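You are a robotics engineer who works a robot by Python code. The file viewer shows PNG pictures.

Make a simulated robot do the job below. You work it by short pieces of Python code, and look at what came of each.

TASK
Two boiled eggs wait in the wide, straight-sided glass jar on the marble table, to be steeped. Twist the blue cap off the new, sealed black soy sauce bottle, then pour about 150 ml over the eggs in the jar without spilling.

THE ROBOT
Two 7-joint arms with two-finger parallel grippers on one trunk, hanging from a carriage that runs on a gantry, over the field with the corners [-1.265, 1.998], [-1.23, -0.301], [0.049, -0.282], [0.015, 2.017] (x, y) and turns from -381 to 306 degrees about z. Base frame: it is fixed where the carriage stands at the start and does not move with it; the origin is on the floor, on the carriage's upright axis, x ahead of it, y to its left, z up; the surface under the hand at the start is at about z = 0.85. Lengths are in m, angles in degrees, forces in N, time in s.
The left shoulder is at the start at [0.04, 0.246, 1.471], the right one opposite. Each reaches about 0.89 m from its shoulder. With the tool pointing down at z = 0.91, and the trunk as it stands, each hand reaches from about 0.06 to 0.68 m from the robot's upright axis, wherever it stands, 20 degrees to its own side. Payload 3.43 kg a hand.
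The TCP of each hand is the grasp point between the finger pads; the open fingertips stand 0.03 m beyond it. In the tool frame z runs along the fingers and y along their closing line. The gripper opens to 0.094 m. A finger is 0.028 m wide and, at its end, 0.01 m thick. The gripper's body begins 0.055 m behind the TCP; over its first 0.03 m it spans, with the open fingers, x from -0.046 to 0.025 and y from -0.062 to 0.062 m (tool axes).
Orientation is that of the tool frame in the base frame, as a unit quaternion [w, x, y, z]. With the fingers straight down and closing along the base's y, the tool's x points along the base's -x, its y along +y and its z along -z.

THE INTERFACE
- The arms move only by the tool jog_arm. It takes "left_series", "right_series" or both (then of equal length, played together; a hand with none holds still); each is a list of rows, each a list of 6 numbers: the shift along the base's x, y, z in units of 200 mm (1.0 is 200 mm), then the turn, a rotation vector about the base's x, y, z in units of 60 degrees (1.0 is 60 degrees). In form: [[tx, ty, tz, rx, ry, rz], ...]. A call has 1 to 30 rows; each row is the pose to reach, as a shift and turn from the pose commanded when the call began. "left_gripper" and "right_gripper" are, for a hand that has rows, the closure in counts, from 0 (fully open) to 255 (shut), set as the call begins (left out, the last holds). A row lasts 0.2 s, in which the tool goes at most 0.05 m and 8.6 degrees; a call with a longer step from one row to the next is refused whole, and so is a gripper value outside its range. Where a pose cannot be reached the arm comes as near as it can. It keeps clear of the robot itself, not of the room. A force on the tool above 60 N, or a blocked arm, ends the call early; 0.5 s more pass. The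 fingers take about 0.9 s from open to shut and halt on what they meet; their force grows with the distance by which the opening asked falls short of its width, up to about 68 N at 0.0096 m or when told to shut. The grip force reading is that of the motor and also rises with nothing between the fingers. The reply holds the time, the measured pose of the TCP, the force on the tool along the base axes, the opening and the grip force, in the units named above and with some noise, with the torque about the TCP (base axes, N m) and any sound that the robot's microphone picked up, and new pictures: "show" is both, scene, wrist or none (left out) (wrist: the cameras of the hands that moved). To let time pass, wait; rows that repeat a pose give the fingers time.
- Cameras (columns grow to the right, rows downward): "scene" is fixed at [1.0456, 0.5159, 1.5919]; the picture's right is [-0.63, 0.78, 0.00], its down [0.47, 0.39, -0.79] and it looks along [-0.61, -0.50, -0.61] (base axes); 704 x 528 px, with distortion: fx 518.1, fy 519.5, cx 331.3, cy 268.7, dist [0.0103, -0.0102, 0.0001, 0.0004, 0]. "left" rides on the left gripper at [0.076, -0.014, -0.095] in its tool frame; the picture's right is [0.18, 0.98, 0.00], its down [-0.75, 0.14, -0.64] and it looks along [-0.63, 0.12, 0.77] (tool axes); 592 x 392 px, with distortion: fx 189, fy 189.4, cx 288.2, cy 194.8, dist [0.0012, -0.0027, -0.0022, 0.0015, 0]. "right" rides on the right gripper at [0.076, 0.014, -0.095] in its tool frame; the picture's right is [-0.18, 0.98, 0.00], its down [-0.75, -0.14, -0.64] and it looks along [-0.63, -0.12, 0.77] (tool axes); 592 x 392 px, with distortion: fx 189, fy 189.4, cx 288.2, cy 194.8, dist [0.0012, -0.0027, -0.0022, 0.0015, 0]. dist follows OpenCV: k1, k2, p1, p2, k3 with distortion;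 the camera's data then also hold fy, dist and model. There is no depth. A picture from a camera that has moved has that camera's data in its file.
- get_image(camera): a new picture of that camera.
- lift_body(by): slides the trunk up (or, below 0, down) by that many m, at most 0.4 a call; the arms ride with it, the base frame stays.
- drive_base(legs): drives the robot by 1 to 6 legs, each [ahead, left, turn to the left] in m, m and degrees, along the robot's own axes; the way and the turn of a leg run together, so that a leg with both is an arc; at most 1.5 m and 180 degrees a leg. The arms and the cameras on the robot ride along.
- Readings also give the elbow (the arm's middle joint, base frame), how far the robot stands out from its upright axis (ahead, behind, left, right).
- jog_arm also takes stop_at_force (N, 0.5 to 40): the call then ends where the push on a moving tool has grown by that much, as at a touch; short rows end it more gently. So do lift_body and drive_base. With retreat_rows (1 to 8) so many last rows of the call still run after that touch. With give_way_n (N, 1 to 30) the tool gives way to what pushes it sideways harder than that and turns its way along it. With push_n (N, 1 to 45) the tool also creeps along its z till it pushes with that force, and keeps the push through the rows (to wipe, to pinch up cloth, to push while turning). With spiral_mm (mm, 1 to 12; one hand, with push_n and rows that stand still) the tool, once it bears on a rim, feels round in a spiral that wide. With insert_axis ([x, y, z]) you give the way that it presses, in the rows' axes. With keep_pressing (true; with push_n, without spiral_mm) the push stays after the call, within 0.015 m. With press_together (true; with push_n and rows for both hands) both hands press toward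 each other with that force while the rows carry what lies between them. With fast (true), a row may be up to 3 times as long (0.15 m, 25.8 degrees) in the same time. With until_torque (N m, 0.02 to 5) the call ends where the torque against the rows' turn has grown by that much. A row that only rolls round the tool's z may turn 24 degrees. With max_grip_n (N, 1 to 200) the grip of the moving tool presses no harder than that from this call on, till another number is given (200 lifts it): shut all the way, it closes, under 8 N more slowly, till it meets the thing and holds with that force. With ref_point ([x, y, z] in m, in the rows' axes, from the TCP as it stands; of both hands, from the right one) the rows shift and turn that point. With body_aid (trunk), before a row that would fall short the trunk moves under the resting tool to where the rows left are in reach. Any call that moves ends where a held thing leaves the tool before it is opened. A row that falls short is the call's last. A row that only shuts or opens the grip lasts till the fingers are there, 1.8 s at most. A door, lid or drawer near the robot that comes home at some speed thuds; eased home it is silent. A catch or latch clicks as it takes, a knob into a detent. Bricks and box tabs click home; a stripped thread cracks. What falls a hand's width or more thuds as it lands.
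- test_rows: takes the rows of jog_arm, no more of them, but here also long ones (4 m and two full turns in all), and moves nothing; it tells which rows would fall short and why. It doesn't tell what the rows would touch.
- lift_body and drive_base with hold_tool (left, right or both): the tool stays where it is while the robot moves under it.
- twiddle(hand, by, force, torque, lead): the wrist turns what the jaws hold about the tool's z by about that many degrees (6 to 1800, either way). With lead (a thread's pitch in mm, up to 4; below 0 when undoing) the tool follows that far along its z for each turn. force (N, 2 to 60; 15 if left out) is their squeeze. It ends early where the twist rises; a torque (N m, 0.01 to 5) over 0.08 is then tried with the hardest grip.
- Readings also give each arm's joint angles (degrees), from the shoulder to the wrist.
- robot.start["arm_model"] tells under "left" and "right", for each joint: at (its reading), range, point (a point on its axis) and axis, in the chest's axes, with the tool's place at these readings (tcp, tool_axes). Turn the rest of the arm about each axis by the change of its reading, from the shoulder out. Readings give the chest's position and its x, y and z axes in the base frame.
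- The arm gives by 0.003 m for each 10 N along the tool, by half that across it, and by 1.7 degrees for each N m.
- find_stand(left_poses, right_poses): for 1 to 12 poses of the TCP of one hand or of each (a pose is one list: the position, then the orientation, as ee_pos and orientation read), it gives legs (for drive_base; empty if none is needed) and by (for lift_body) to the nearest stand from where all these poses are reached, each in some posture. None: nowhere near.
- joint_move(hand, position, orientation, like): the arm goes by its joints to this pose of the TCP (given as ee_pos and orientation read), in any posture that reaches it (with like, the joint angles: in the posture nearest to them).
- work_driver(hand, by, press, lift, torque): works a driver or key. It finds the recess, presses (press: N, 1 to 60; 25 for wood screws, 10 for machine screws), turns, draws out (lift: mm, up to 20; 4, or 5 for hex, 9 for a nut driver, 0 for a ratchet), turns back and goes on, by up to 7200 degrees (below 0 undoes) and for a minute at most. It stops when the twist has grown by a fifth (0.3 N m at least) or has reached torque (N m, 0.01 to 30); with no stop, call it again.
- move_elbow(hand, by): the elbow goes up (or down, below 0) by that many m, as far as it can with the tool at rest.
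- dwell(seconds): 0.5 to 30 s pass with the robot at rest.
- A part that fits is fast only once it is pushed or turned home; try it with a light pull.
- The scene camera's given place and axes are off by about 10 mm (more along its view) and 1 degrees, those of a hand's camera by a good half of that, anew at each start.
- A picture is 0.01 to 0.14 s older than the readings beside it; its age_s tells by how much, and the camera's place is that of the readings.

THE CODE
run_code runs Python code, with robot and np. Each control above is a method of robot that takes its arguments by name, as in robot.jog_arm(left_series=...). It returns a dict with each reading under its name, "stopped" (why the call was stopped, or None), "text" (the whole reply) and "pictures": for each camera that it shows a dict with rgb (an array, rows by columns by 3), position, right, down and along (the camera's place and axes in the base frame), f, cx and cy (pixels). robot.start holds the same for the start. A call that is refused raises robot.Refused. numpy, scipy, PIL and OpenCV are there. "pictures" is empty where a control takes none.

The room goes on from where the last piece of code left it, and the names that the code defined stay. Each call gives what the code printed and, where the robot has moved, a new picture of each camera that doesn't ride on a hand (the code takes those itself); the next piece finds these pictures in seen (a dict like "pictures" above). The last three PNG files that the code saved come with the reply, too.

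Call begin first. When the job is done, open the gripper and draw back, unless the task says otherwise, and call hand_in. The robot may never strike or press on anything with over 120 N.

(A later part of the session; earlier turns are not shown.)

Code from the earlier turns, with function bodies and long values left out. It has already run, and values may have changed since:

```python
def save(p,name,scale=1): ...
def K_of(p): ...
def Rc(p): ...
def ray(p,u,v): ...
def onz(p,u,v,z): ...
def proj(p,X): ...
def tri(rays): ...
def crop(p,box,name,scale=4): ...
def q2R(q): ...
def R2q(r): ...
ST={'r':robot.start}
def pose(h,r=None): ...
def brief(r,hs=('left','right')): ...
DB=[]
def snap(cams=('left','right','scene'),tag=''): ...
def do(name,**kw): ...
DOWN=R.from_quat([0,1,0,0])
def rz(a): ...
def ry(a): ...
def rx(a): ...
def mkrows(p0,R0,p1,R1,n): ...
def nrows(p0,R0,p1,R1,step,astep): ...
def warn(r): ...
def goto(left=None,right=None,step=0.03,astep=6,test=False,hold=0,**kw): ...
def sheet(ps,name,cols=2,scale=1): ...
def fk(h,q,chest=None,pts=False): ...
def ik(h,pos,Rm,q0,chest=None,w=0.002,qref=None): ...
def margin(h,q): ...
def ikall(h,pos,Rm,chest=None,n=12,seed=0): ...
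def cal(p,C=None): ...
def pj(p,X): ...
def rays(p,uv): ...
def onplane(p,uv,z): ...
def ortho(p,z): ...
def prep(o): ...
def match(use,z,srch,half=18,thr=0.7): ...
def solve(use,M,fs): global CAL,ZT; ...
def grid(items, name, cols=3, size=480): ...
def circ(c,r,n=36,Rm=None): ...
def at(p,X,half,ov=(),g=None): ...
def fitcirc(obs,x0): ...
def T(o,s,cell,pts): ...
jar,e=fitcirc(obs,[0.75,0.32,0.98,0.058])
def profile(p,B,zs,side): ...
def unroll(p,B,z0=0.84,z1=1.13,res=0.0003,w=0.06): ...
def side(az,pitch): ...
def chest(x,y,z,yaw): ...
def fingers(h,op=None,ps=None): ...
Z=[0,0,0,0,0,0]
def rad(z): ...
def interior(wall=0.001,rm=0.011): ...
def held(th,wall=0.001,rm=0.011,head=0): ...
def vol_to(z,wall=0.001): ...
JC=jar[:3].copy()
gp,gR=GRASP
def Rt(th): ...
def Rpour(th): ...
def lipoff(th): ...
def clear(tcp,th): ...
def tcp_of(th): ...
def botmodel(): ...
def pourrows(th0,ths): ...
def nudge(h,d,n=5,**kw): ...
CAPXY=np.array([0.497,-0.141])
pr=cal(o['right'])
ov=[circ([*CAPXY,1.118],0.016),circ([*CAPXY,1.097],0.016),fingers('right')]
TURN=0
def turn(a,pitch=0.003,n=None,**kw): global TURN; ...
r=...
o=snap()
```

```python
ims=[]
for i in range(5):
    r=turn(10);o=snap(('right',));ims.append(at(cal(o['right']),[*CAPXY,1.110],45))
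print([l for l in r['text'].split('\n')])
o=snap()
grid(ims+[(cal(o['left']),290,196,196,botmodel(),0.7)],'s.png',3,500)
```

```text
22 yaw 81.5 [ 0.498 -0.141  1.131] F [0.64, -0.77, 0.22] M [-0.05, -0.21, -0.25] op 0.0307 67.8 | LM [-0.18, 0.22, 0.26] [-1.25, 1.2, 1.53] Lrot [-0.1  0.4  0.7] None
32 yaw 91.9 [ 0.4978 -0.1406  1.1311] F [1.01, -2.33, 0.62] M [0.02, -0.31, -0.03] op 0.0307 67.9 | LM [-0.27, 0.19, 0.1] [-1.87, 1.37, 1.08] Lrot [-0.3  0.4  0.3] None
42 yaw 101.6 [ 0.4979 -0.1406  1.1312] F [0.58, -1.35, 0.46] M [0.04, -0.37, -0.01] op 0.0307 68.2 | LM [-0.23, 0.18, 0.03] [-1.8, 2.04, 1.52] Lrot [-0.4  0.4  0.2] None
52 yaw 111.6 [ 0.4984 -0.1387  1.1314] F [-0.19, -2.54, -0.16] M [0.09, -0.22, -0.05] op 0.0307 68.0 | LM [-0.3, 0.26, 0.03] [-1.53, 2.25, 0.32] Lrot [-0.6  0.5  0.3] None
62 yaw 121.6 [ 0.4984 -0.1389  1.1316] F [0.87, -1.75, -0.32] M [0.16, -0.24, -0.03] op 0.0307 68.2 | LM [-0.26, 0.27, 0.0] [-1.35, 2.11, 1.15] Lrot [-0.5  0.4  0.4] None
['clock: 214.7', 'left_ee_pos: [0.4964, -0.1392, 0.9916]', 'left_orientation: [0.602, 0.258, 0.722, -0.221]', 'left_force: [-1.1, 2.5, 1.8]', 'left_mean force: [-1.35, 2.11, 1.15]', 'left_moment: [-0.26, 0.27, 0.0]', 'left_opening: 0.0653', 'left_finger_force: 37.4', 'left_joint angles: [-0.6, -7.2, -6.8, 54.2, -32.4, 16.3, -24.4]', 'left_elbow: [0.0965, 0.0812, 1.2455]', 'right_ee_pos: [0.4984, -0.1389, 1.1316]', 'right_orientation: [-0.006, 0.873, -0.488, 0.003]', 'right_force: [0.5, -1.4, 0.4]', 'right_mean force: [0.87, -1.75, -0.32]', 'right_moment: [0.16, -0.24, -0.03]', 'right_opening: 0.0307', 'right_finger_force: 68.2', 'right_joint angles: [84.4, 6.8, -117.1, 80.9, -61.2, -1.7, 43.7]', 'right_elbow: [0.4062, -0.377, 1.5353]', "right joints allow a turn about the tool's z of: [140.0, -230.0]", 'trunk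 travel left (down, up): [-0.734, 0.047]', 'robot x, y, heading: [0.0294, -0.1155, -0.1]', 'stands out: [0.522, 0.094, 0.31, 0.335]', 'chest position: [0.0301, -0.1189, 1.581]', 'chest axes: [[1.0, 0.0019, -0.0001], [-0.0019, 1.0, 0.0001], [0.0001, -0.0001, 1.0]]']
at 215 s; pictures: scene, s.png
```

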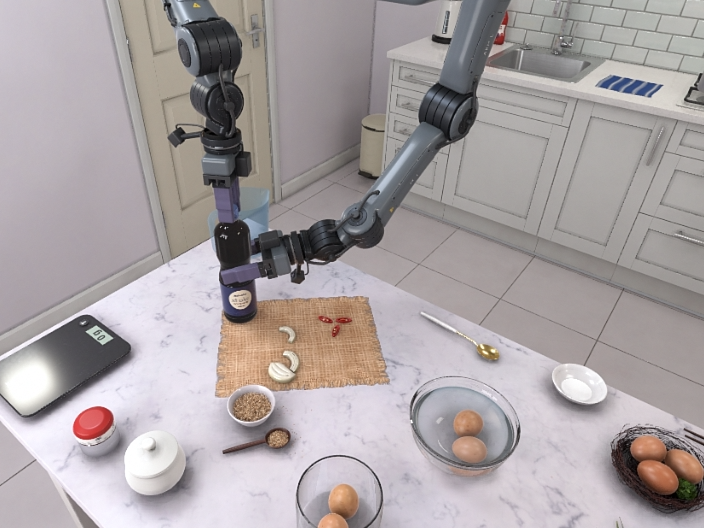

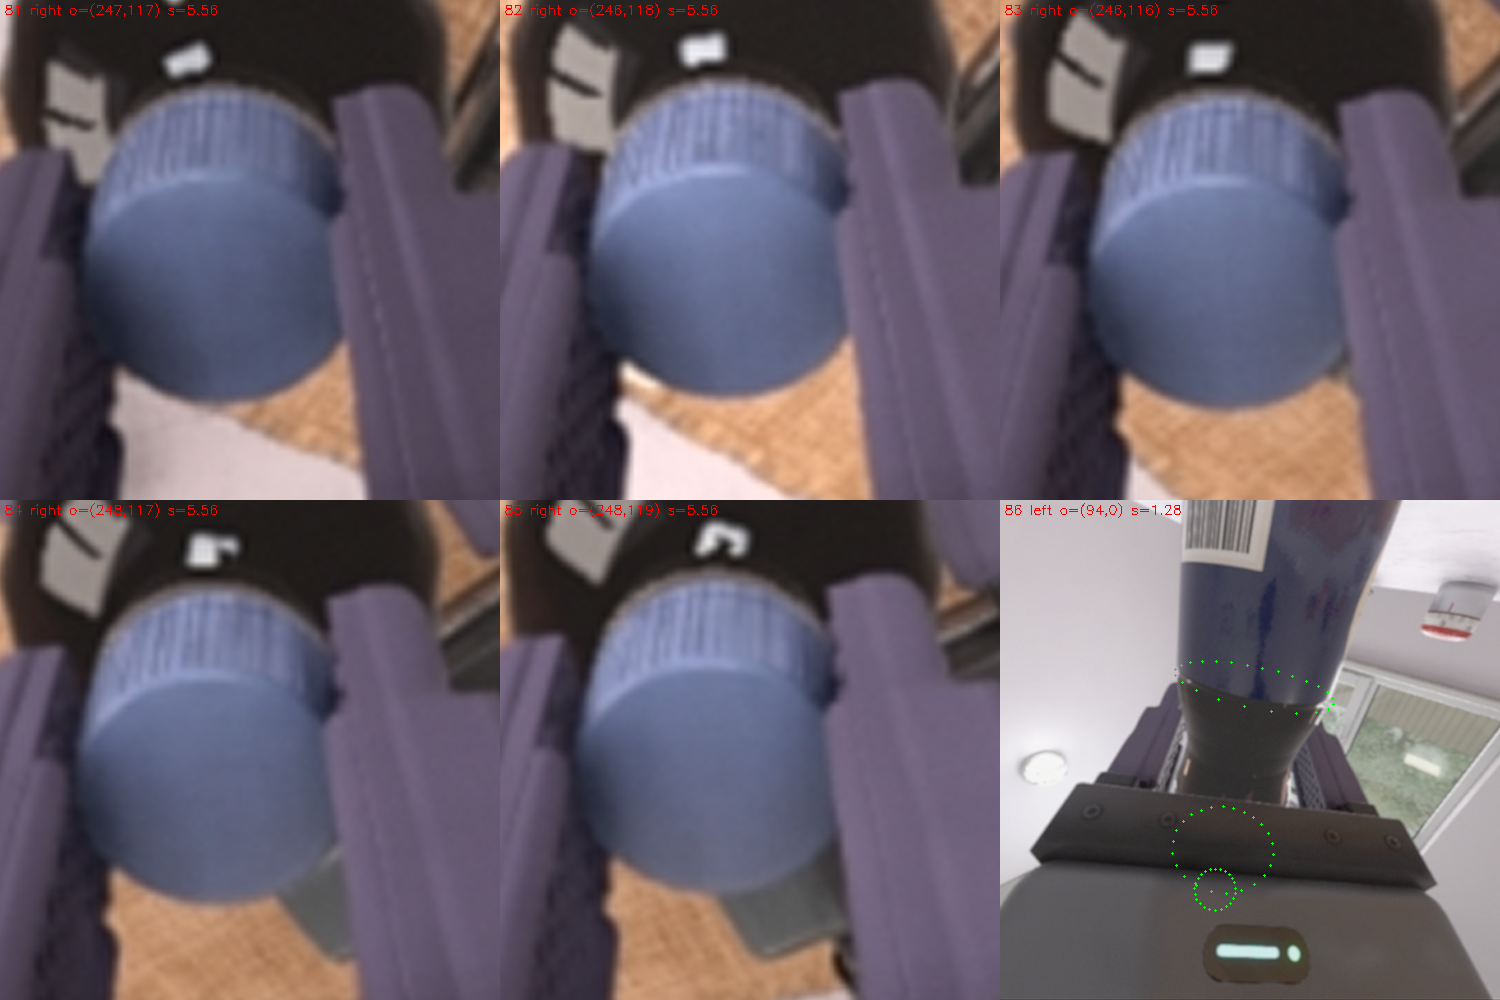

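```python
def turn2(a,pitch=0.003):
    global TURN
    f=np.array(ST['r'].get('right_mean force',[0,0,0]));d=np.r_[f[:2]*0.0003,np.clip(f[2]*0.0003,-0.0005,0.0005)]
    n=int(np.ceil(abs(a)/5))
    rows=[list(map(float,np.r_[(d+[0,0,pitch*a/360])*(i+1)/n/0.2,0,0,a*(i+1)/n/60])) for i in range(n)];rows+=[rows[-1]]*4
    r=do('jog_arm',right_series=rows);warn(r);TURN+=a
    p,Rm=pose('right');yaw=(Rm*DOWN.inv()).as_euler('zyx',degrees=True)[0]
    print(TURN,'yaw',round(yaw,1),p,'F',r.get('right_mean force'),'M',r['right_moment'],'op',r['right_opening'],'J7',r['right_joint angles'][6],'| LM',r['left_moment'],r.get('left_mean force'),r['stopped'])
    known=('clock','left_','right_','trunk','robot x','stands','chest','right joints','left joints')
    for l in r['text'].split('\n'):
        if not l.startswith(known): print('   >>',l)
    return r
for i in range(7):
    r=turn2(27)
    if r['stopped'] or np.linalg.norm(r['right_mean force'])>8: break
o=snap()
grid([at(cal(o['right']),[*CAPXY,1.110],60),at(cal(o['scene']),[*CAPXY,1.11],40)],'s.png',2,700)
```

```text
89 yaw 148.5 [ 0.499  -0.1409  1.1319] F [-1.03, -0.96, 0.16] M [0.19, -0.13, -0.02] op 0.0307 J7 18.8 | LM [-0.19, 0.32, 0.04] [-0.19, 2.03, 1.13] None
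116 yaw 175.8 [ 0.4985 -0.1413  1.1322] F [-0.86, -0.34, 0.15] M [0.31, 0.06, 0.0] op 0.0307 J7 -3.9 | LM [-0.2, 0.14, 0.02] [-0.12, 0.17, 0.6] None
143 yaw -157.5 [ 0.498  -0.1406  1.1332] F [-0.29, -0.39, -2.32] M [0.24, 0.11, -0.02] op 0.0307 J7 -30.1 | LM [-0.2, 0.0, 0.01] [0.47, 0.38, 0.39] None
170 yaw -130.1 [ 0.4983 -0.1411  1.1334] F [-0.45, -0.07, 2.93] M [0.2, 0.25, -0.05] op 0.0307 J7 -57.8 | LM [-0.09, 0.01, 0.01] [0.09, -0.12, 0.52] None
197 yaw -103.2 [ 0.4979 -0.1408  1.1337] F [-0.44, -0.27, 2.37] M [0.06, 0.4, 0.01] op 0.0307 J7 -85.0 | LM [-0.08, -0.04, 0.04] [0.17, -0.41, 0.4] None
224 yaw -76.0 [ 0.497  -0.1411  1.1342] F [-0.78, -0.48, 0.46] M [-0.03, 0.32, 0.04] op 0.0307 J7 -110.1 | LM [-0.03, -0.01, -0.01] [0.05, -0.02, 0.76] None
251 yaw -49.1 [ 0.4977 -0.1416  1.1345] F [0.52, -0.57, 0.33] M [-0.16, 0.18, 0.0] op 0.0307 J7 -137.6 | LM [0.06, -0.11, 0.02] [-0.34, -0.14, 1.2] None
at 229 s; pictures: scene, s.png
```

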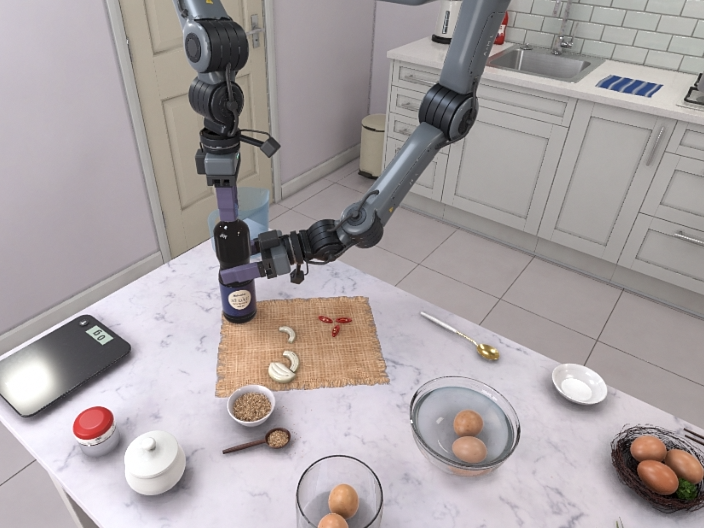

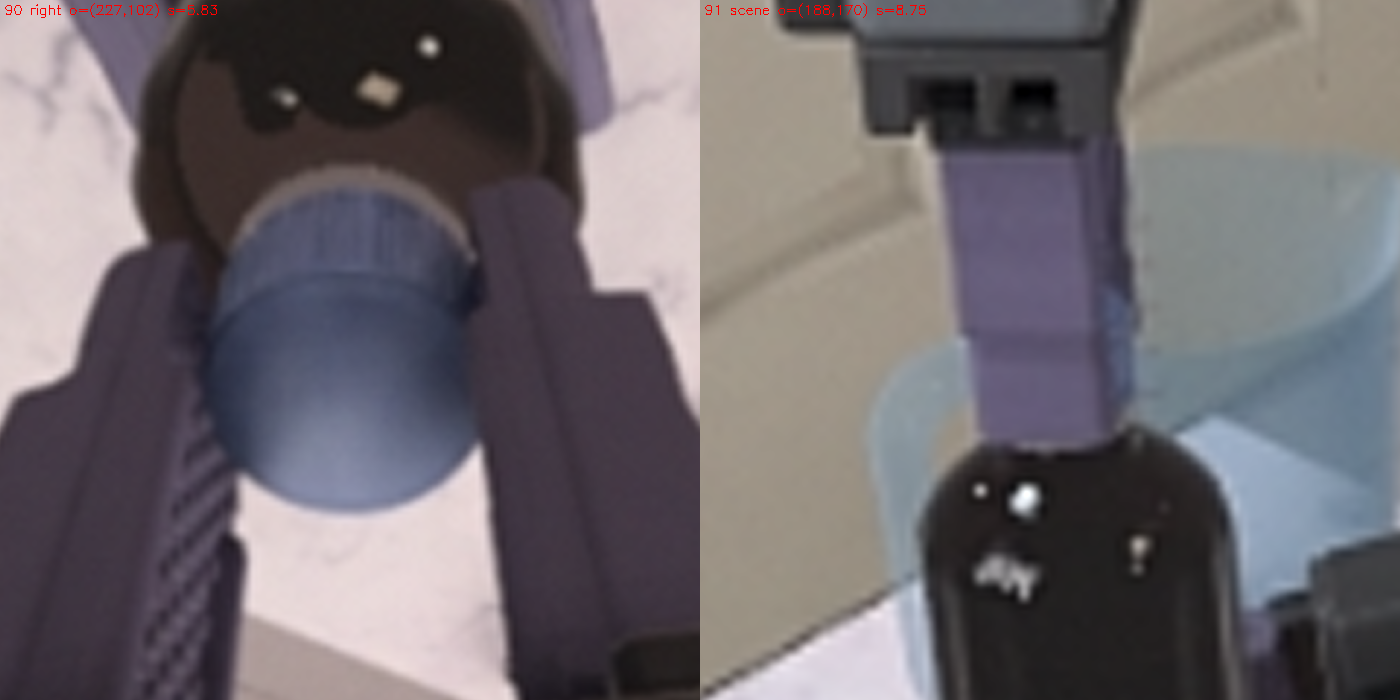

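```python
def pulltest():
    r=nudge('right',[0,0,0.002],5);f=r['right_mean force'];print('pull',r['right_ee_pos'],f,'L',r['left_mean force']);return f[2]
f=pulltest()
if f>-1.5: f=pulltest()
```

```text
pull [0.4973, -0.1421, 1.1344] [0.83, 0.28, -5.6] L [-0.67, -0.47, 1.73]
at 230 s; pictures: scene
```

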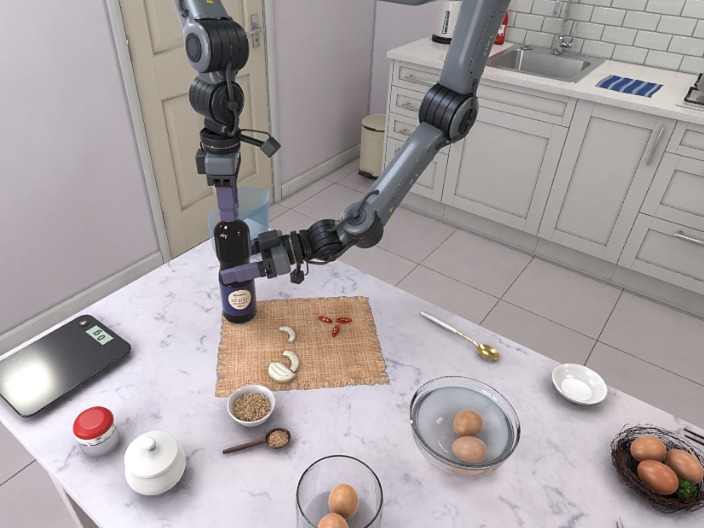

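```python
r=nudge('right',[0,0,-0.002],3)
def rewind(a=-250):
    r=do('jog_arm',right_series=[Z]*4,right_gripper=120);warn(r)
    n=int(np.ceil(abs(a)/12))
    r=do('jog_arm',right_series=[[0,0,0,0,0,a*(i+1)/n/60] for i in range(n)]+[[0,0,0,0,0,a/60]]*2);warn(r);brief(r,['right'])
rewind(-250)
p,Rm=pose('right');yaw=(Rm*DOWN.inv()).as_euler('zyx',degrees=True)[0]
r=goto(right=([0.4976,-0.1412,p[2]],rz(yaw)*DOWN),hold=3);brief(r)
o=snap()
ov=[circ([*CAPXY,1.121],0.016),circ([*CAPXY,1.100],0.016),fingers('right')]
grid([at(cal(o['right']),[*CAPXY,1.118],70,ov),at(cal(o['scene']),[*CAPXY,1.11],40,ov)],'s.png',2,700)
```

```text
t 237.3 stopped None
  right [0.4964, -0.1416, 1.134] [0.004, -0.505, 0.863, -0.003] F [-0.4, 0.1, 0.0] M [0.02, 0.01, 0.0] op 0.0496 0.0 J [75.1, 10.1, -101.4, 78.8, -73.2, -12.2, 98.0] elb [0.3954, -0.3963, 1.4883]
t 238.2 stopped None
  left [0.4947, -0.1409, 0.99] [0.602, 0.262, 0.722, -0.22] F [-0.9, -0.3, 1.8] M [0.0, 0.15, -0.01] op 0.0653 36.9 J [-0.9, -7.2, -7.0, 54.9, -32.1, 15.9, -24.5] elb [0.0922, 0.0813, 1.2421]
  right [0.4977, -0.1411, 1.1348] [-0.001, -0.505, 0.863, 0.0] F [0.0, -0.6, 0.4] M [-0.03, -0.01, -0.02] op 0.0496 0.1 J [75.8, 9.7, -102.4, 77.9, -72.6, -10.5, 97.6] elb [0.3971, -0.3918, 1.4891]
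at 238 s; pictures: scene, s.png
```

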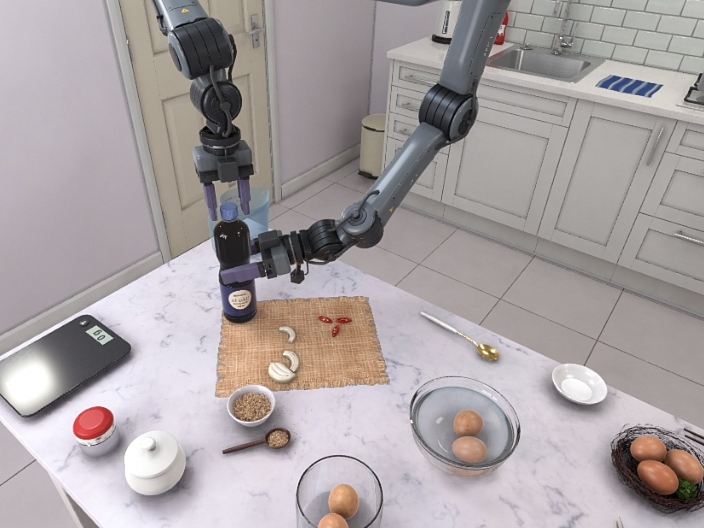

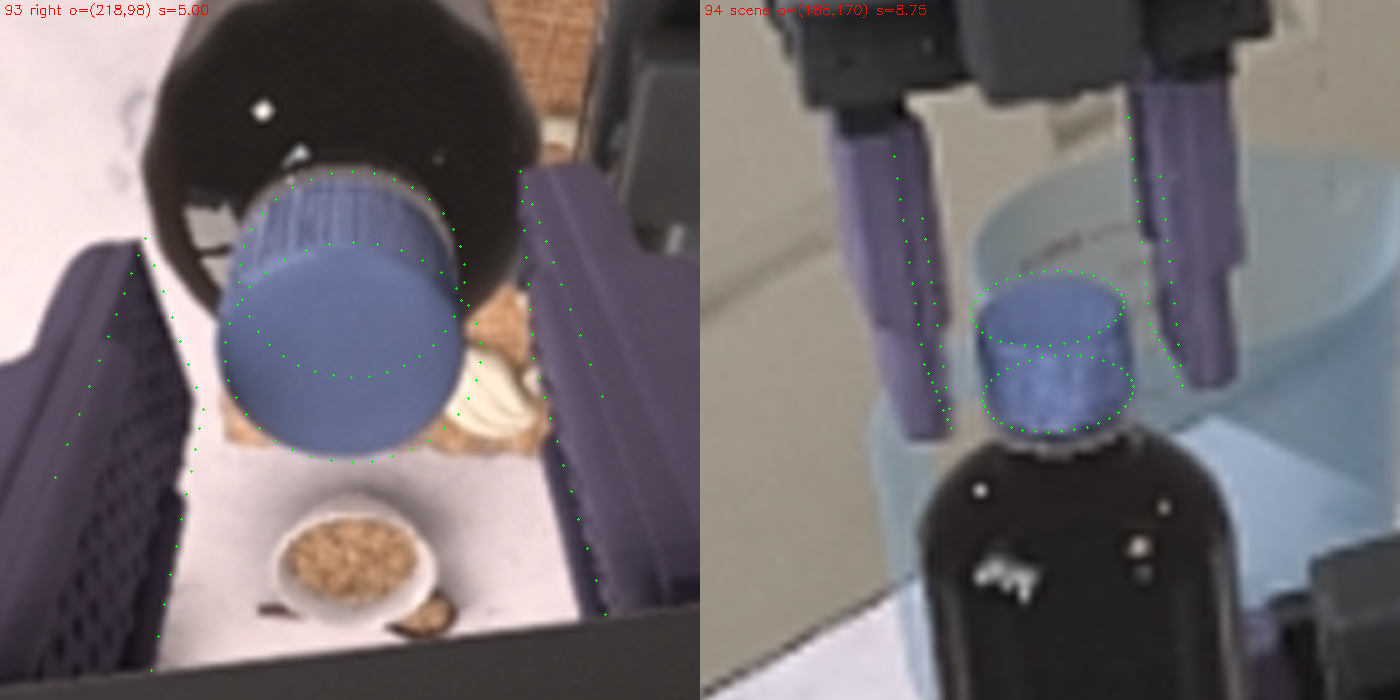

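```python
r=nudge('right',[0,0,-0.0025],3)
r=do('jog_arm',right_series=[Z]*8,right_gripper=255,max_grip_n=30);warn(r);brief(r);print(r['right_mean force'])
def turn3(a,pitch=0.003,pull=1.5):
    ST['r']=dict(ST['r']);f=list(ST['r']['right_mean force']);f[2]+=pull;ST['r']['right_mean force']=f
    return turn2(a,pitch)
for i in range(9):
    r=turn3(28)
    if r['stopped'] or np.linalg.norm(r['right_mean force'])>8: break
o=snap()
grid([at(cal(o['right']),[*CAPXY,1.110],60),at(cal(o['scene']),[*CAPXY,1.11],40)],'s.png',2,700)
```

```text
t 242.1 stopped None
  left [0.4947, -0.1408, 0.99] [0.602, 0.262, 0.721, -0.22] F [-2.1, 0.5, 0.2] M [-0.01, 0.11, -0.01] op 0.0653 37.2 J [-0.9, -7.2, -7.0, 54.8, -32.1, 16.0, -24.6] elb [0.0955, 0.0788, 1.2444]
  right [0.4974, -0.1415, 1.1327] [-0.001, -0.505, 0.863, 0.0] F [1.3, -0.2, 0.8] M [0.01, -0.01, 0.02] op 0.0309 26.9 J [75.5, 9.6, -102.5, 77.6, -72.4, -10.6, 97.4] elb [0.3999, -0.3917, 1.4864]
[0.31, 0.07, 0.19]
279 yaw 89.0 [ 0.4977 -0.1416  1.1329] F [0.04, -0.18, 0.23] M [0.03, 0.0, 0.02] op 0.0309 J7 70.8 | LM [-0.03, 0.15, -0.02] [-1.18, -0.07, 1.08] None
307 yaw 116.8 [ 0.4986 -0.1423  1.1323] F [0.08, 0.15, 0.1] M [-0.02, 0.01, -0.01] op 0.0309 J7 46.1 | LM [-0.02, 0.17, -0.01] [-0.92, -0.33, 1.4] None
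335 yaw 145.0 [ 0.4988 -0.1412  1.1338] F [-1.02, -0.4, 0.21] M [0.02, 0.06, 0.0] op 0.0309 J7 20.2 | LM [-0.04, 0.22, -0.01] [-0.65, 0.54, 1.42] None
363 yaw 172.7 [ 0.4977 -0.1417  1.1346] F [0.08, 0.3, 0.13] M [-0.01, -0.03, 0.0] op 0.0309 J7 -3.8 | LM [0.03, 0.14, 0.05] [-0.75, -0.04, 1.51] None
391 yaw -159.3 [ 0.4986 -0.1411  1.1338] F [-0.33, -0.09, 0.16] M [0.0, -0.02, -0.01] op 0.0309 J7 -28.7 | LM [-0.01, 0.13, 0.0] [-0.89, 0.24, 1.27] None
419 yaw -131.5 [ 0.4985 -0.1412  1.136 ] F [-0.02, -0.58, 0.13] M [0.03, -0.01, 0.02] op 0.0309 J7 -57.0 | LM [0.01, -0.02, -0.03] [0.22, 0.72, 1.21] None
447 yaw -103.2 [ 0.497  -0.1413  1.1375] F [-0.04, -0.26, -0.02] M [-0.02, -0.04, -0.01] op 0.0309 J7 -83.6 | LM [-0.07, -0.02, 0.03] [0.3, -0.1, 0.32] None
475 yaw -75.2 [ 0.4986 -0.1414  1.1355] F [0.11, 0.32, -0.39] M [0.01, 0.0, -0.01] op 0.0309 J7 -111.4 | LM [-0.06, -0.04, 0.0] [0.28, -0.14, 0.54] None
503 yaw -47.4 [ 0.4988 -0.1406  1.1391] F [0.64, -0.75, 0.25] M [-0.03, -0.03, -0.01] op 0.0309 J7 -137.5 | LM [-0.12, 0.03, 0.03] [-0.17, 0.63, 0.31] None
at 261 s; pictures: scene, s.png
```

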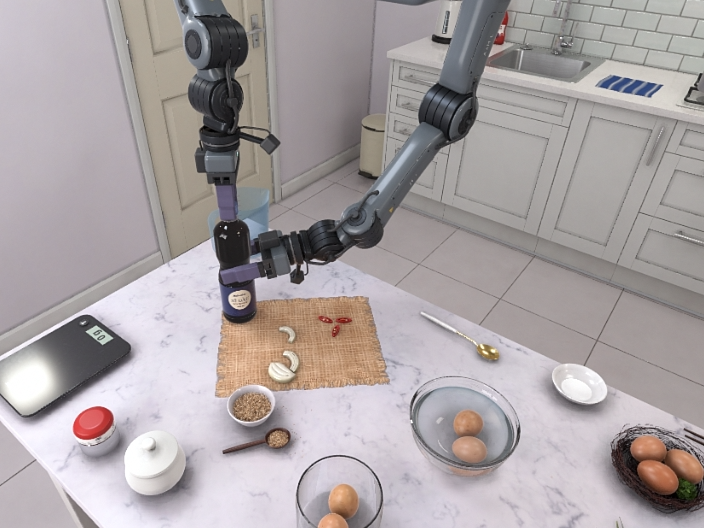

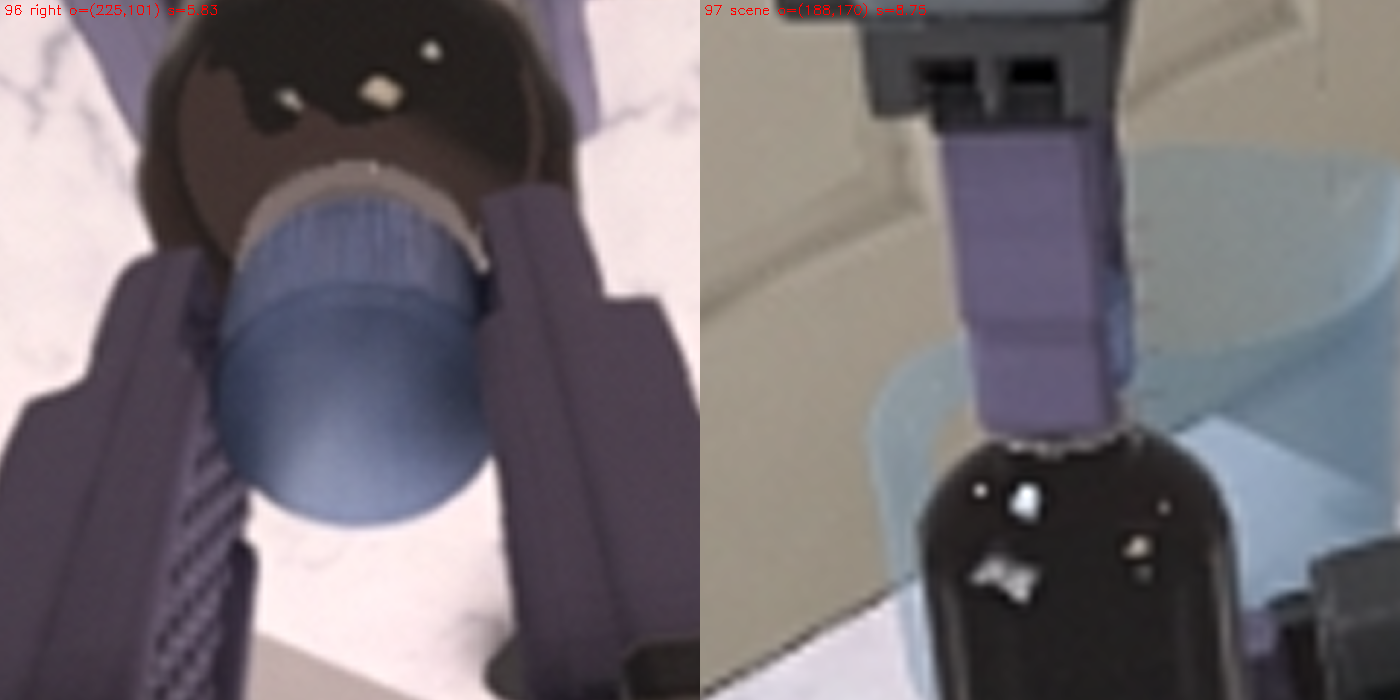

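```python
f=pulltest()
if f>-1.5:
    r=do('jog_arm',right_series=[[0,0,0.02*(i+1),0,0,0] for i in range(9)],stop_at_force=4);warn(r);brief(r)
o=snap()
grid([at(cal(o['right']),[*CAPXY,1.125],70),at(cal(o['scene']),[*CAPXY,1.125],40)],'s.png',2,700)
```

```text
pull [0.4988, -0.1404, 1.1393] [0.38, -0.3, -0.12] L [-0.08, 0.19, 0.89]
t 264.3 stopped None
  left [0.497, -0.1404, 0.9902] [0.604, 0.261, 0.721, -0.219] F [0.2, 0.1, 1.6] M [-0.08, 0.07, 0.01] op 0.0653 36.7 J [-0.6, -7.1, -7.2, 54.2, -32.0, 16.5, -24.6] elb [0.0988, 0.082, 1.2437]
  right [0.4993, -0.1408, 1.1767] [0.001, 0.402, 0.916, 0.002] F [0.1, -0.3, 0.5] M [0.01, 0.0, 0.01] op 0.0309 26.9 J [99.1, 2.3, -130.1, 88.4, -50.4, 9.9, -136.1] elb [0.4102, -0.3553, 1.6167]
at 264 s; pictures: scene, s.png
```

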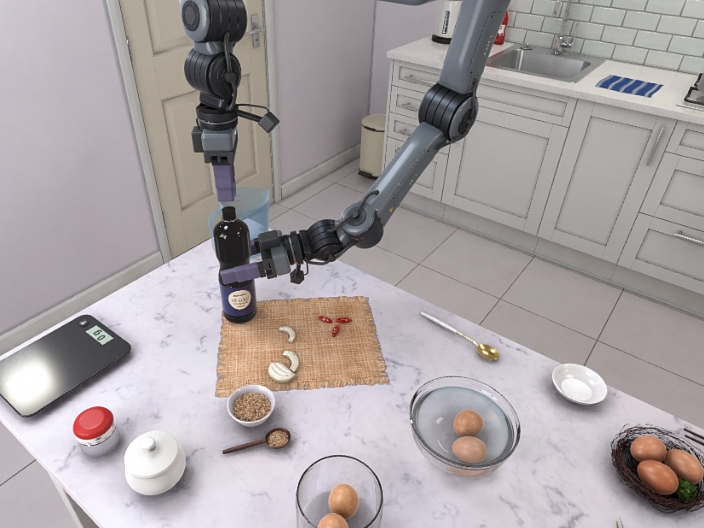

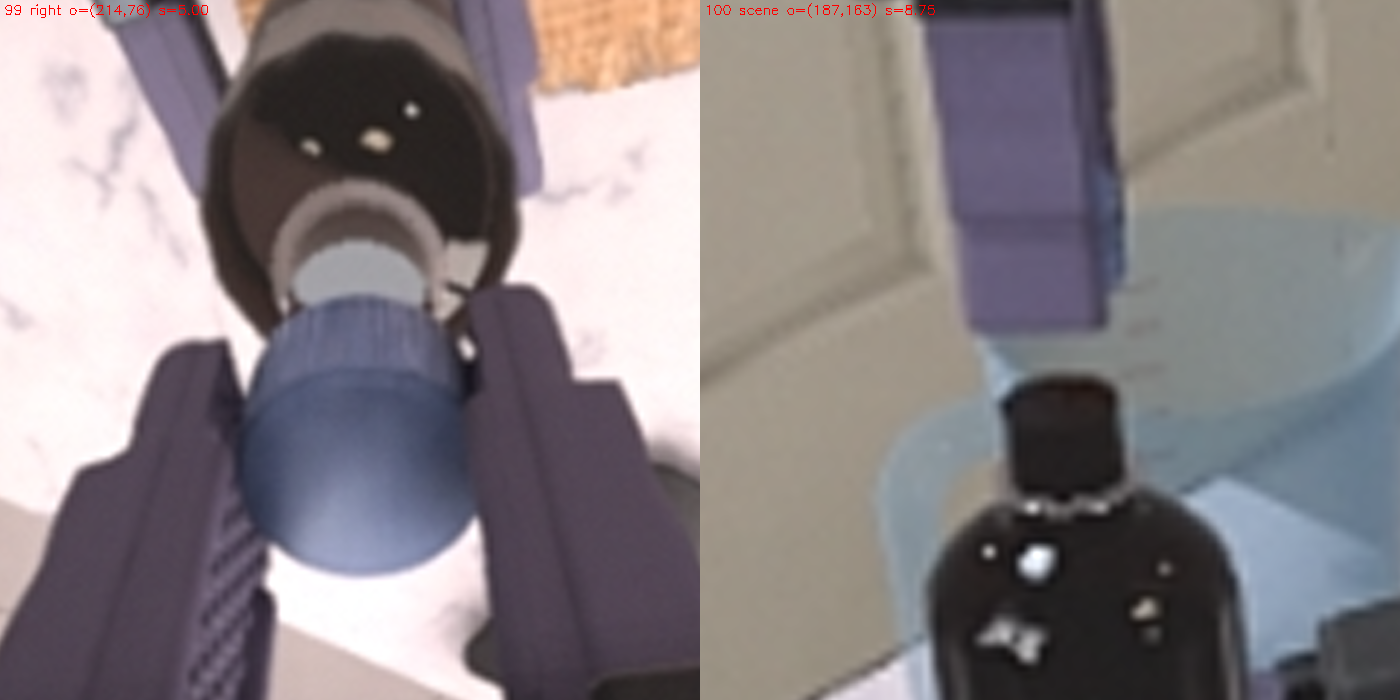

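```python
ims=[]
for pos in ([0.52,-0.163,1.165],[0.542,-0.188,1.14]):
    r=goto(right=(pos,None),step=0.015,hold=2);brief(r,['right'])
    o=snap();ims.append(at(cal(o['right']),[*CAPXY,1.112],50,[],0.7))
ims.append(at(cal(o['scene']),[*CAPXY,1.11],25,[],0.6))
grid(ims,'s.png',3,560)
```

```text
t 265.4 stopped None
  right [0.519, -0.1652, 1.1642] [0.001, 0.402, 0.916, 0.002] F [-0.4, 0.4, -0.5] M [0.03, 0.0, 0.02] op 0.0309 26.7 J [97.9, 3.9, -132.3, 85.3, -48.7, 10.9, -140.0] elb [0.4088, -0.3682, 1.6066]
t 266.8 stopped None
  right [0.5419, -0.1864, 1.1396] [0.001, 0.402, 0.916, 0.002] F [-0.9, 1.0, 0.6] M [-0.01, 0.0, 0.0] op 0.0309 27.2 J [93.6, 5.8, -132.1, 79.0, -49.2, 10.7, -146.7] elb [0.4134, -0.3745, 1.5811]
at 267 s; pictures: scene, s.png
```

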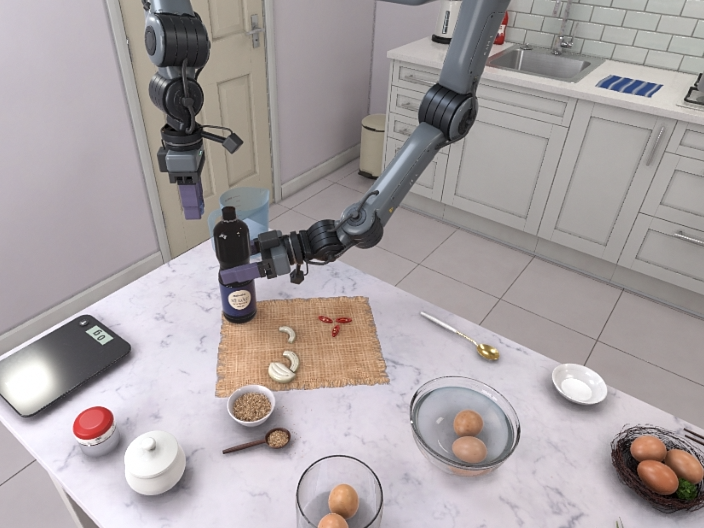

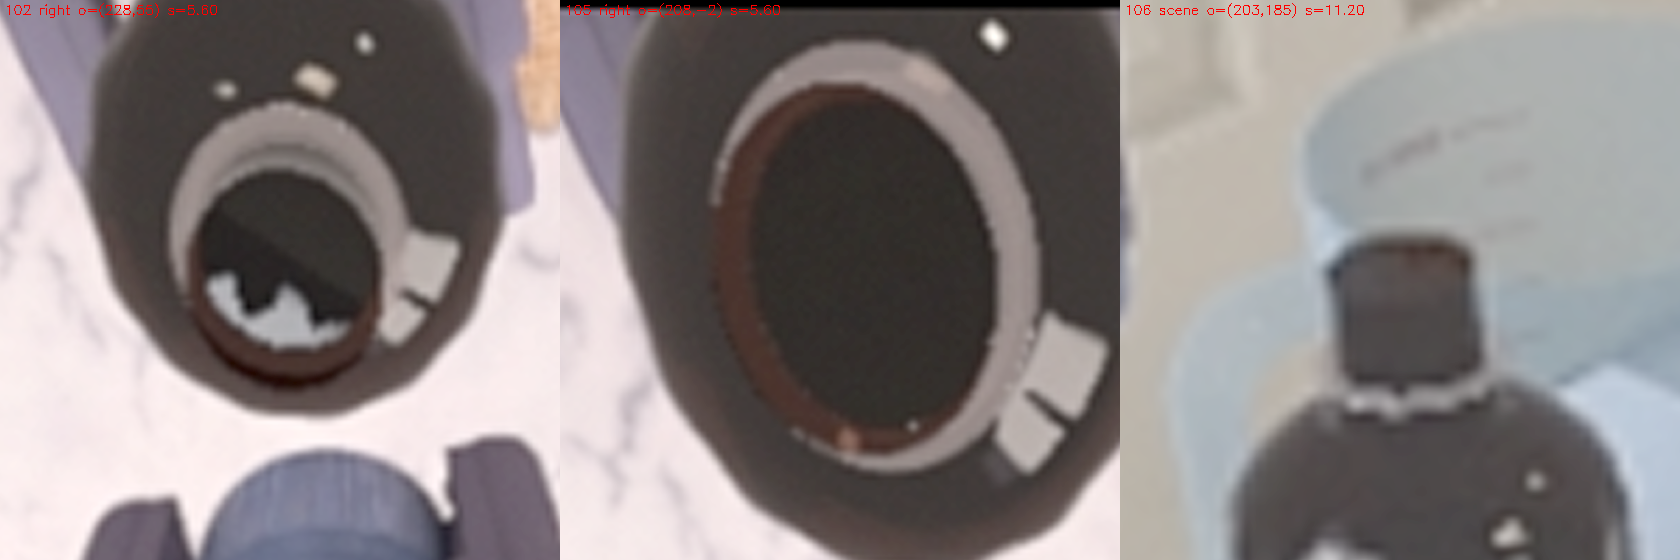

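```python
obs=[(cal(DB[102]),T((228,56),5.6,(0,0),[(283,170),(188,275),(382,290),(290,388),(215,198),(355,205),(215,355),(355,360)])),
(cal(DB[105]),T((208,-2),5.6,(560,0),[(835,83),(712,225),(997,290),(870,455),(760,385),(945,150)])),
(cal(DB[106]),T((203,185),11.2,(1120,0),[(1400,233),(1328,268),(1473,256)]))]
print(fitcirc(obs,[0.497,-0.141,1.116,0.012]))
r=goto(right=([0.58,-0.28,1.14],None),step=0.02)
r=goto(right=([0.58,-0.28,1.14],rz(180)*DOWN),astep=8);brief(r,['right'])
r=goto(left=(gp+[0,0,0.11],gR),step=0.008,hold=1);brief(r,['left'])
r=do('lift_body',by=-0.08);warn(r);brief(r);print(r['chest position'])
r=goto(right=([0.58,-0.28,0.89],rz(180)*DOWN),test=True)
```

```text
(array([ 0.4981, -0.1411,  1.1134,  0.0121]), array([-0.3,  0.1, -1.1,  0.7,  0.3, -0.9,  1. ,  0.1,  0.9, -0.4,  0.6,
        0. , -1.8,  0. , -0.3, -0.5,  0.4]))
t 272.5 stopped None
  right [0.58, -0.2801, 1.1382] [0.0, 1.0, 0.001, 0.0] F [-0.6, -0.2, 0.0] M [0.01, 0.0, 0.0] op 0.0309 26.8 J [79.0, 21.8, -105.0, 69.4, -68.5, -3.1, -41.5] elb [0.3899, -0.464, 1.5137]
t 275.9 stopped None
  left [0.4953, -0.1428, 1.1005] [0.602, 0.265, 0.72, -0.221] F [-0.2, 0.7, -8.0] M [-0.01, -0.03, -0.01] op 0.0653 37.0 J [-11.8, -9.6, -6.2, 85.1, -32.7, -3.3, -17.7] elb [0.0341, 0.0651, 1.2493]
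t 277.4 stopped None
  left [0.4959, -0.1412, 1.0195] [0.603, 0.264, 0.72, -0.22] F [0.1, -0.8, -7.6] M [0.01, 0.01, -0.01] op 0.0653 37.1 J [-11.7, -9.6, -6.1, 84.7, -32.8, -3.0, -17.9] elb [0.0338, 0.0675, 1.1661]
  right [0.5811, -0.2805, 1.0587] [0.0, 1.0, 0.002, 0.0] F [0.3, 0.1, -0.3] M [-0.06, 0.01, 0.0] op 0.0309 27.2 J [79.5, 21.7, -106.1, 69.5, -67.9, -2.4, -41.2] elb [0.3924, -0.4608, 1.4366]
[0.0296, -0.119, 1.5027]
every row is in reach
at 277 s; pictures: scene
```

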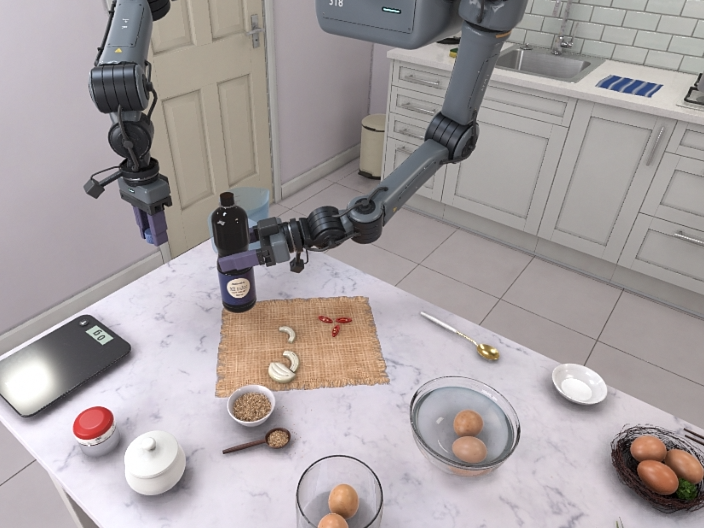

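```python
r=goto(right=([0.58,-0.28,0.90],rz(180)*DOWN),step=0.02,hold=1);brief(r,['right'])
r=do('jog_arm',right_series=[[0,0,-0.005*(i+1),0,0,0] for i in range(24)],stop_at_force=2.5);warn(r);brief(r,['right'])
r=do('dwell',seconds=1);print(r['right_mean force'],r['right_ee_pos'])
o=snap()
grid([at(cal(o['right']),[0.58,-0.28,0.86],90),at(cal(o['scene']),[0.58,-0.28,0.87],50)],'s.png',2,700)
```

```text
t 280.3 stopped None
  right [0.5799, -0.28, 0.9005] [0.0, 1.0, 0.002, -0.001] F [0.1, 0.2, -0.1] M [0.03, 0.03, 0.0] op 0.0309 26.5 J [62.8, 5.7, -113.7, 34.0, -53.0, 4.4, -54.5] elb [0.3676, -0.3704, 1.3371]
  !! stopped in row 23 (right hand): the force on the tool changed by as much as was asked; the commanded pose now lies on the row's line, as far along as the tool got
t 285.4 stopped stopped in row 23 (right hand): the force on the tool changed by as much as was asked; the commanded pose now lies on the row's line, as far along as the tool got
  right [0.5797, -0.2797, 0.8801] [0.0, 1.0, 0.002, -0.001] F [0.6, 0.0, 0.6] M [0.02, 0.03, 0.03] op 0.0309 26.8 J [59.9, 0.8, -117.7, 23.9, -50.7, 9.8, -55.8] elb [0.3587, -0.3406, 1.3203]
[0.04, -0.3, 0.97] [0.58, -0.2793, 0.8801]
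at 286 s; pictures: scene, s.png
```

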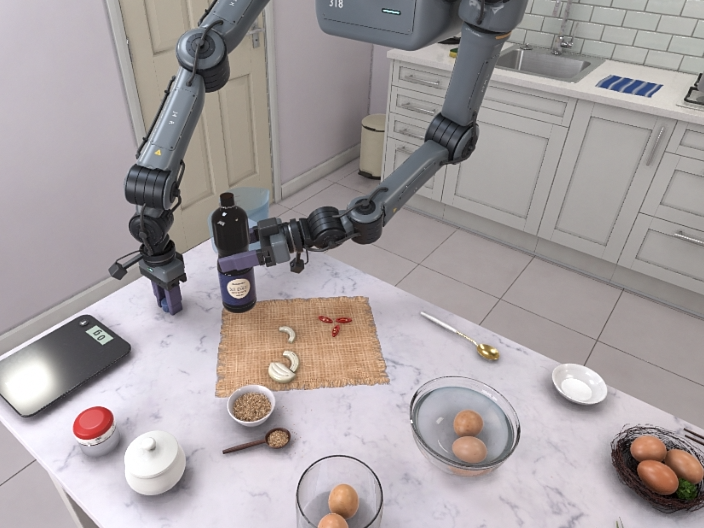

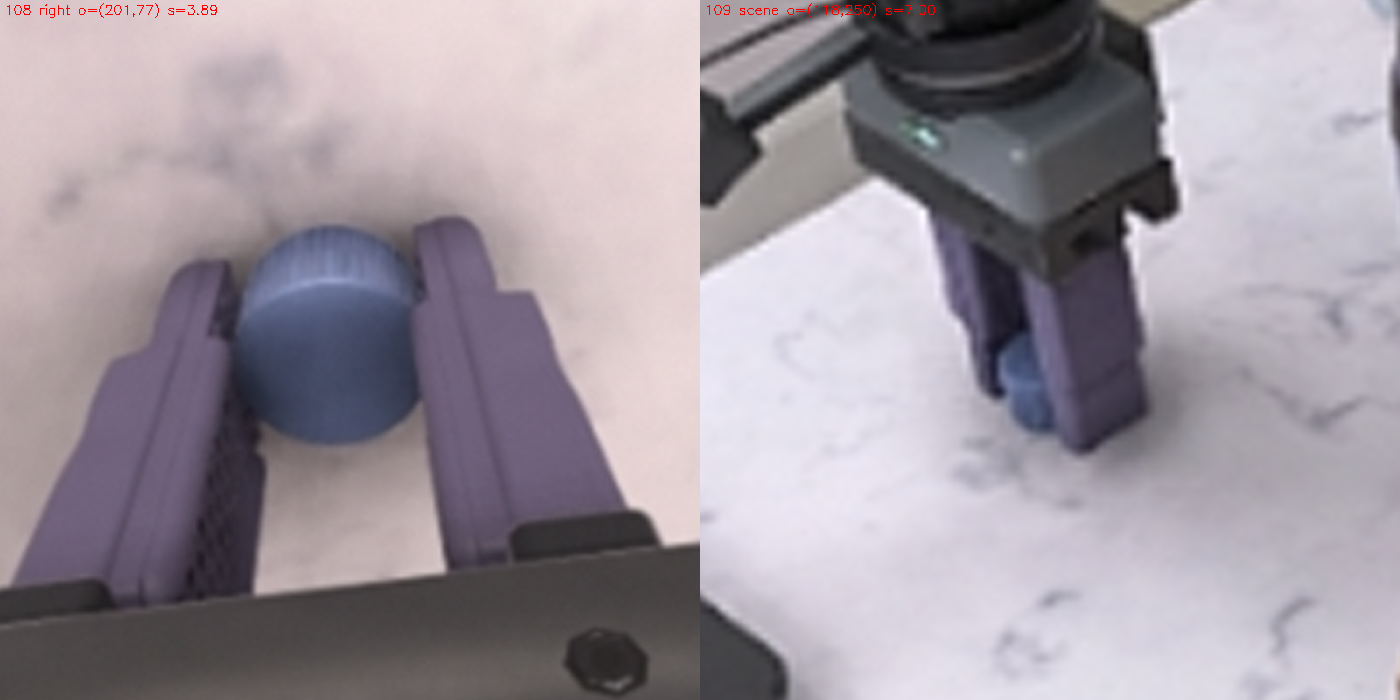

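```python
r=do('jog_arm',right_series=[Z]*5,right_gripper=60);warn(r)
r=goto(right=([0.58,-0.28,0.95],rz(180)*DOWN),step=0.015)
r=goto(right=([0.58,-0.30,1.10],rz(180)*DOWN),step=0.03,right_gripper=0);brief(r,['right'])
def smooth(h,pos,Rm,n,hold=2,**kw):
    p0,R0=pose(h);rv=(Rm*R0.inv()).as_rotvec(degrees=True);d=np.array(pos)-p0
    s=(1-np.cos(np.pi*np.arange(1,n+1)/n))/2
    rows=[list(map(float,np.r_[d*t/0.2,rv*t/60])) for t in s];rows+=[rows[-1]]*hold
    r=do('jog_arm',**{h+'_series':rows},**kw);warn(r);return r
r=smooth('left',gp+[0.01,0.02,0.075],gR,8,0)
r=smooth('left',tcp_of(0)+[0,0,0.015],Rpour(0),27);brief(r,['left'])
r=smooth('left',tcp_of(0),Rpour(0),4);brief(r,['left']);print(tcp_of(0))
def weigh(s=30):
    r=do('dwell',seconds=s);return -r['left_mean force'][2]
W=[weigh(),weigh()];print(W)
OBS=([0.66,-0.08,1.16],rz(80)*ry(-40)*DOWN)
goto(right=OBS,test=True)
```

```text
t 291.3 stopped None
  right [0.5795, -0.3009, 1.1011] [-0.001, 1.0, 0.001, 0.002] F [0.5, 0.1, -0.6] M [-0.02, 0.0, 0.02] op 0.0935 0.1 J [82.6, 26.9, -102.5, 75.6, -72.7, -2.6, -40.9] elb [0.3814, -0.4913, 1.4557]
t 299.8 stopped None
  left [0.6405, 0.1808, 1.0696] [0.64, 0.038, 0.767, -0.026] F [0.5, -0.6, -7.4] M [-0.02, 0.03, -0.01] op 0.0653 36.9 J [1.6, -1.7, 16.8, 84.3, -21.2, -6.8, -4.2] elb [0.1111, 0.1261, 1.1626]
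t 301.1 stopped None
  left [0.6419, 0.182, 1.054] [0.642, 0.031, 0.766, -0.025] F [-0.3, 0.6, -7.9] M [0.01, -0.02, 0.02] op 0.0653 36.6 J [2.3, -1.6, 16.8, 80.8, -20.7, -3.9, -4.9] elb [0.1133, 0.1291, 1.1656]
[0.6411 0.1825 1.0536]
[7.88, 7.8]
every row is in reach
at 361 s; pictures: scene
```

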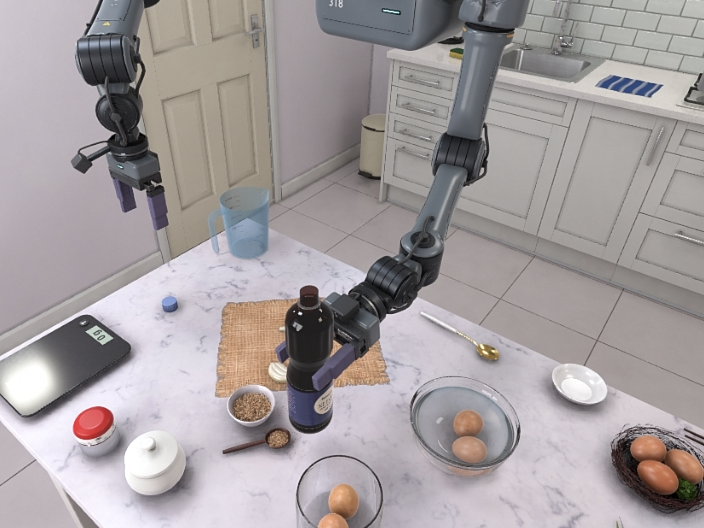

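```python
r=goto(right=([0.62,-0.22,1.14],rz(130)*ry(-20)*DOWN),step=0.025);
r=goto(right=OBS,step=0.025,hold=1);brief(r,['right'])
o=snap();iUp=o['right']['idx'];save(o['right'],'right0.png',2)
print(robot.test_rows(left_series=pourrows(0,np.arange(3,91,3)))['text'])
r=do('jog_arm',left_series=pourrows(0,[0.7,2,4]+list(np.arange(6.5,50,2.5))+[50.5,51,51]));warn(r)
r=do('jog_arm',left_series=pourrows(51,[51.5,52.5]+list(np.arange(54,69.1,1.5))+[69.7,70,70,70]));warn(r);brief(r,['left']);print(tcp_of(70))
def tilt():
    p,Rm=pose('left');a=(Rm*gR.inv()).apply([0,0,1]);lip=p+(Rm*gR.inv()).apply([0,0,1.115-gp[2]])
    return round(np.degrees(np.arccos(a[2])),2),lip
print(tilt())
def mouth():
    p,Rm=pose('left');D=Rm*gR.inv();return circ(p+D.apply([0,0,1.115-gp[2]]),0.012,16,D)
o=snap()
grid([at(cal(o['right']),[0.70,0.27,0.96],70,[mouth(),circ(JC,jar[3])],0.7),at(cal(o['scene']),[0.70,0.27,0.97],80,[mouth(),circ(JC,jar[3])],0.7)],'s.png',2,800)
```

```text
t 365.8 stopped None
  right [0.661, -0.0796, 1.1588] [0.261, -0.604, 0.721, 0.216] F [-0.1, -0.1, 0.9] M [0.02, 0.0, 0.02] op 0.0935 0.0 J [72.1, 11.8, -79.5, 54.2, -55.0, 8.5, 47.6] elb [0.392, -0.403, 1.4033]
every row is in reach
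t 374.1 stopped None
  left [0.6467, 0.1913, 0.9746] [0.287, -0.284, 0.827, -0.391] F [1.1, 0.3, -7.7] M [0.27, -0.12, -0.01] op 0.0655 38.2 J [22.7, 6.4, 34.8, 48.2, -55.5, -29.7, 48.2] elb [0.2221, 0.183, 1.2021]
[0.6463 0.1899 0.9738]
(np.float64(70.14), array([0.7138, 0.2871, 1.0169]))
at 374 s; pictures: scene, right0.png, s.png
```

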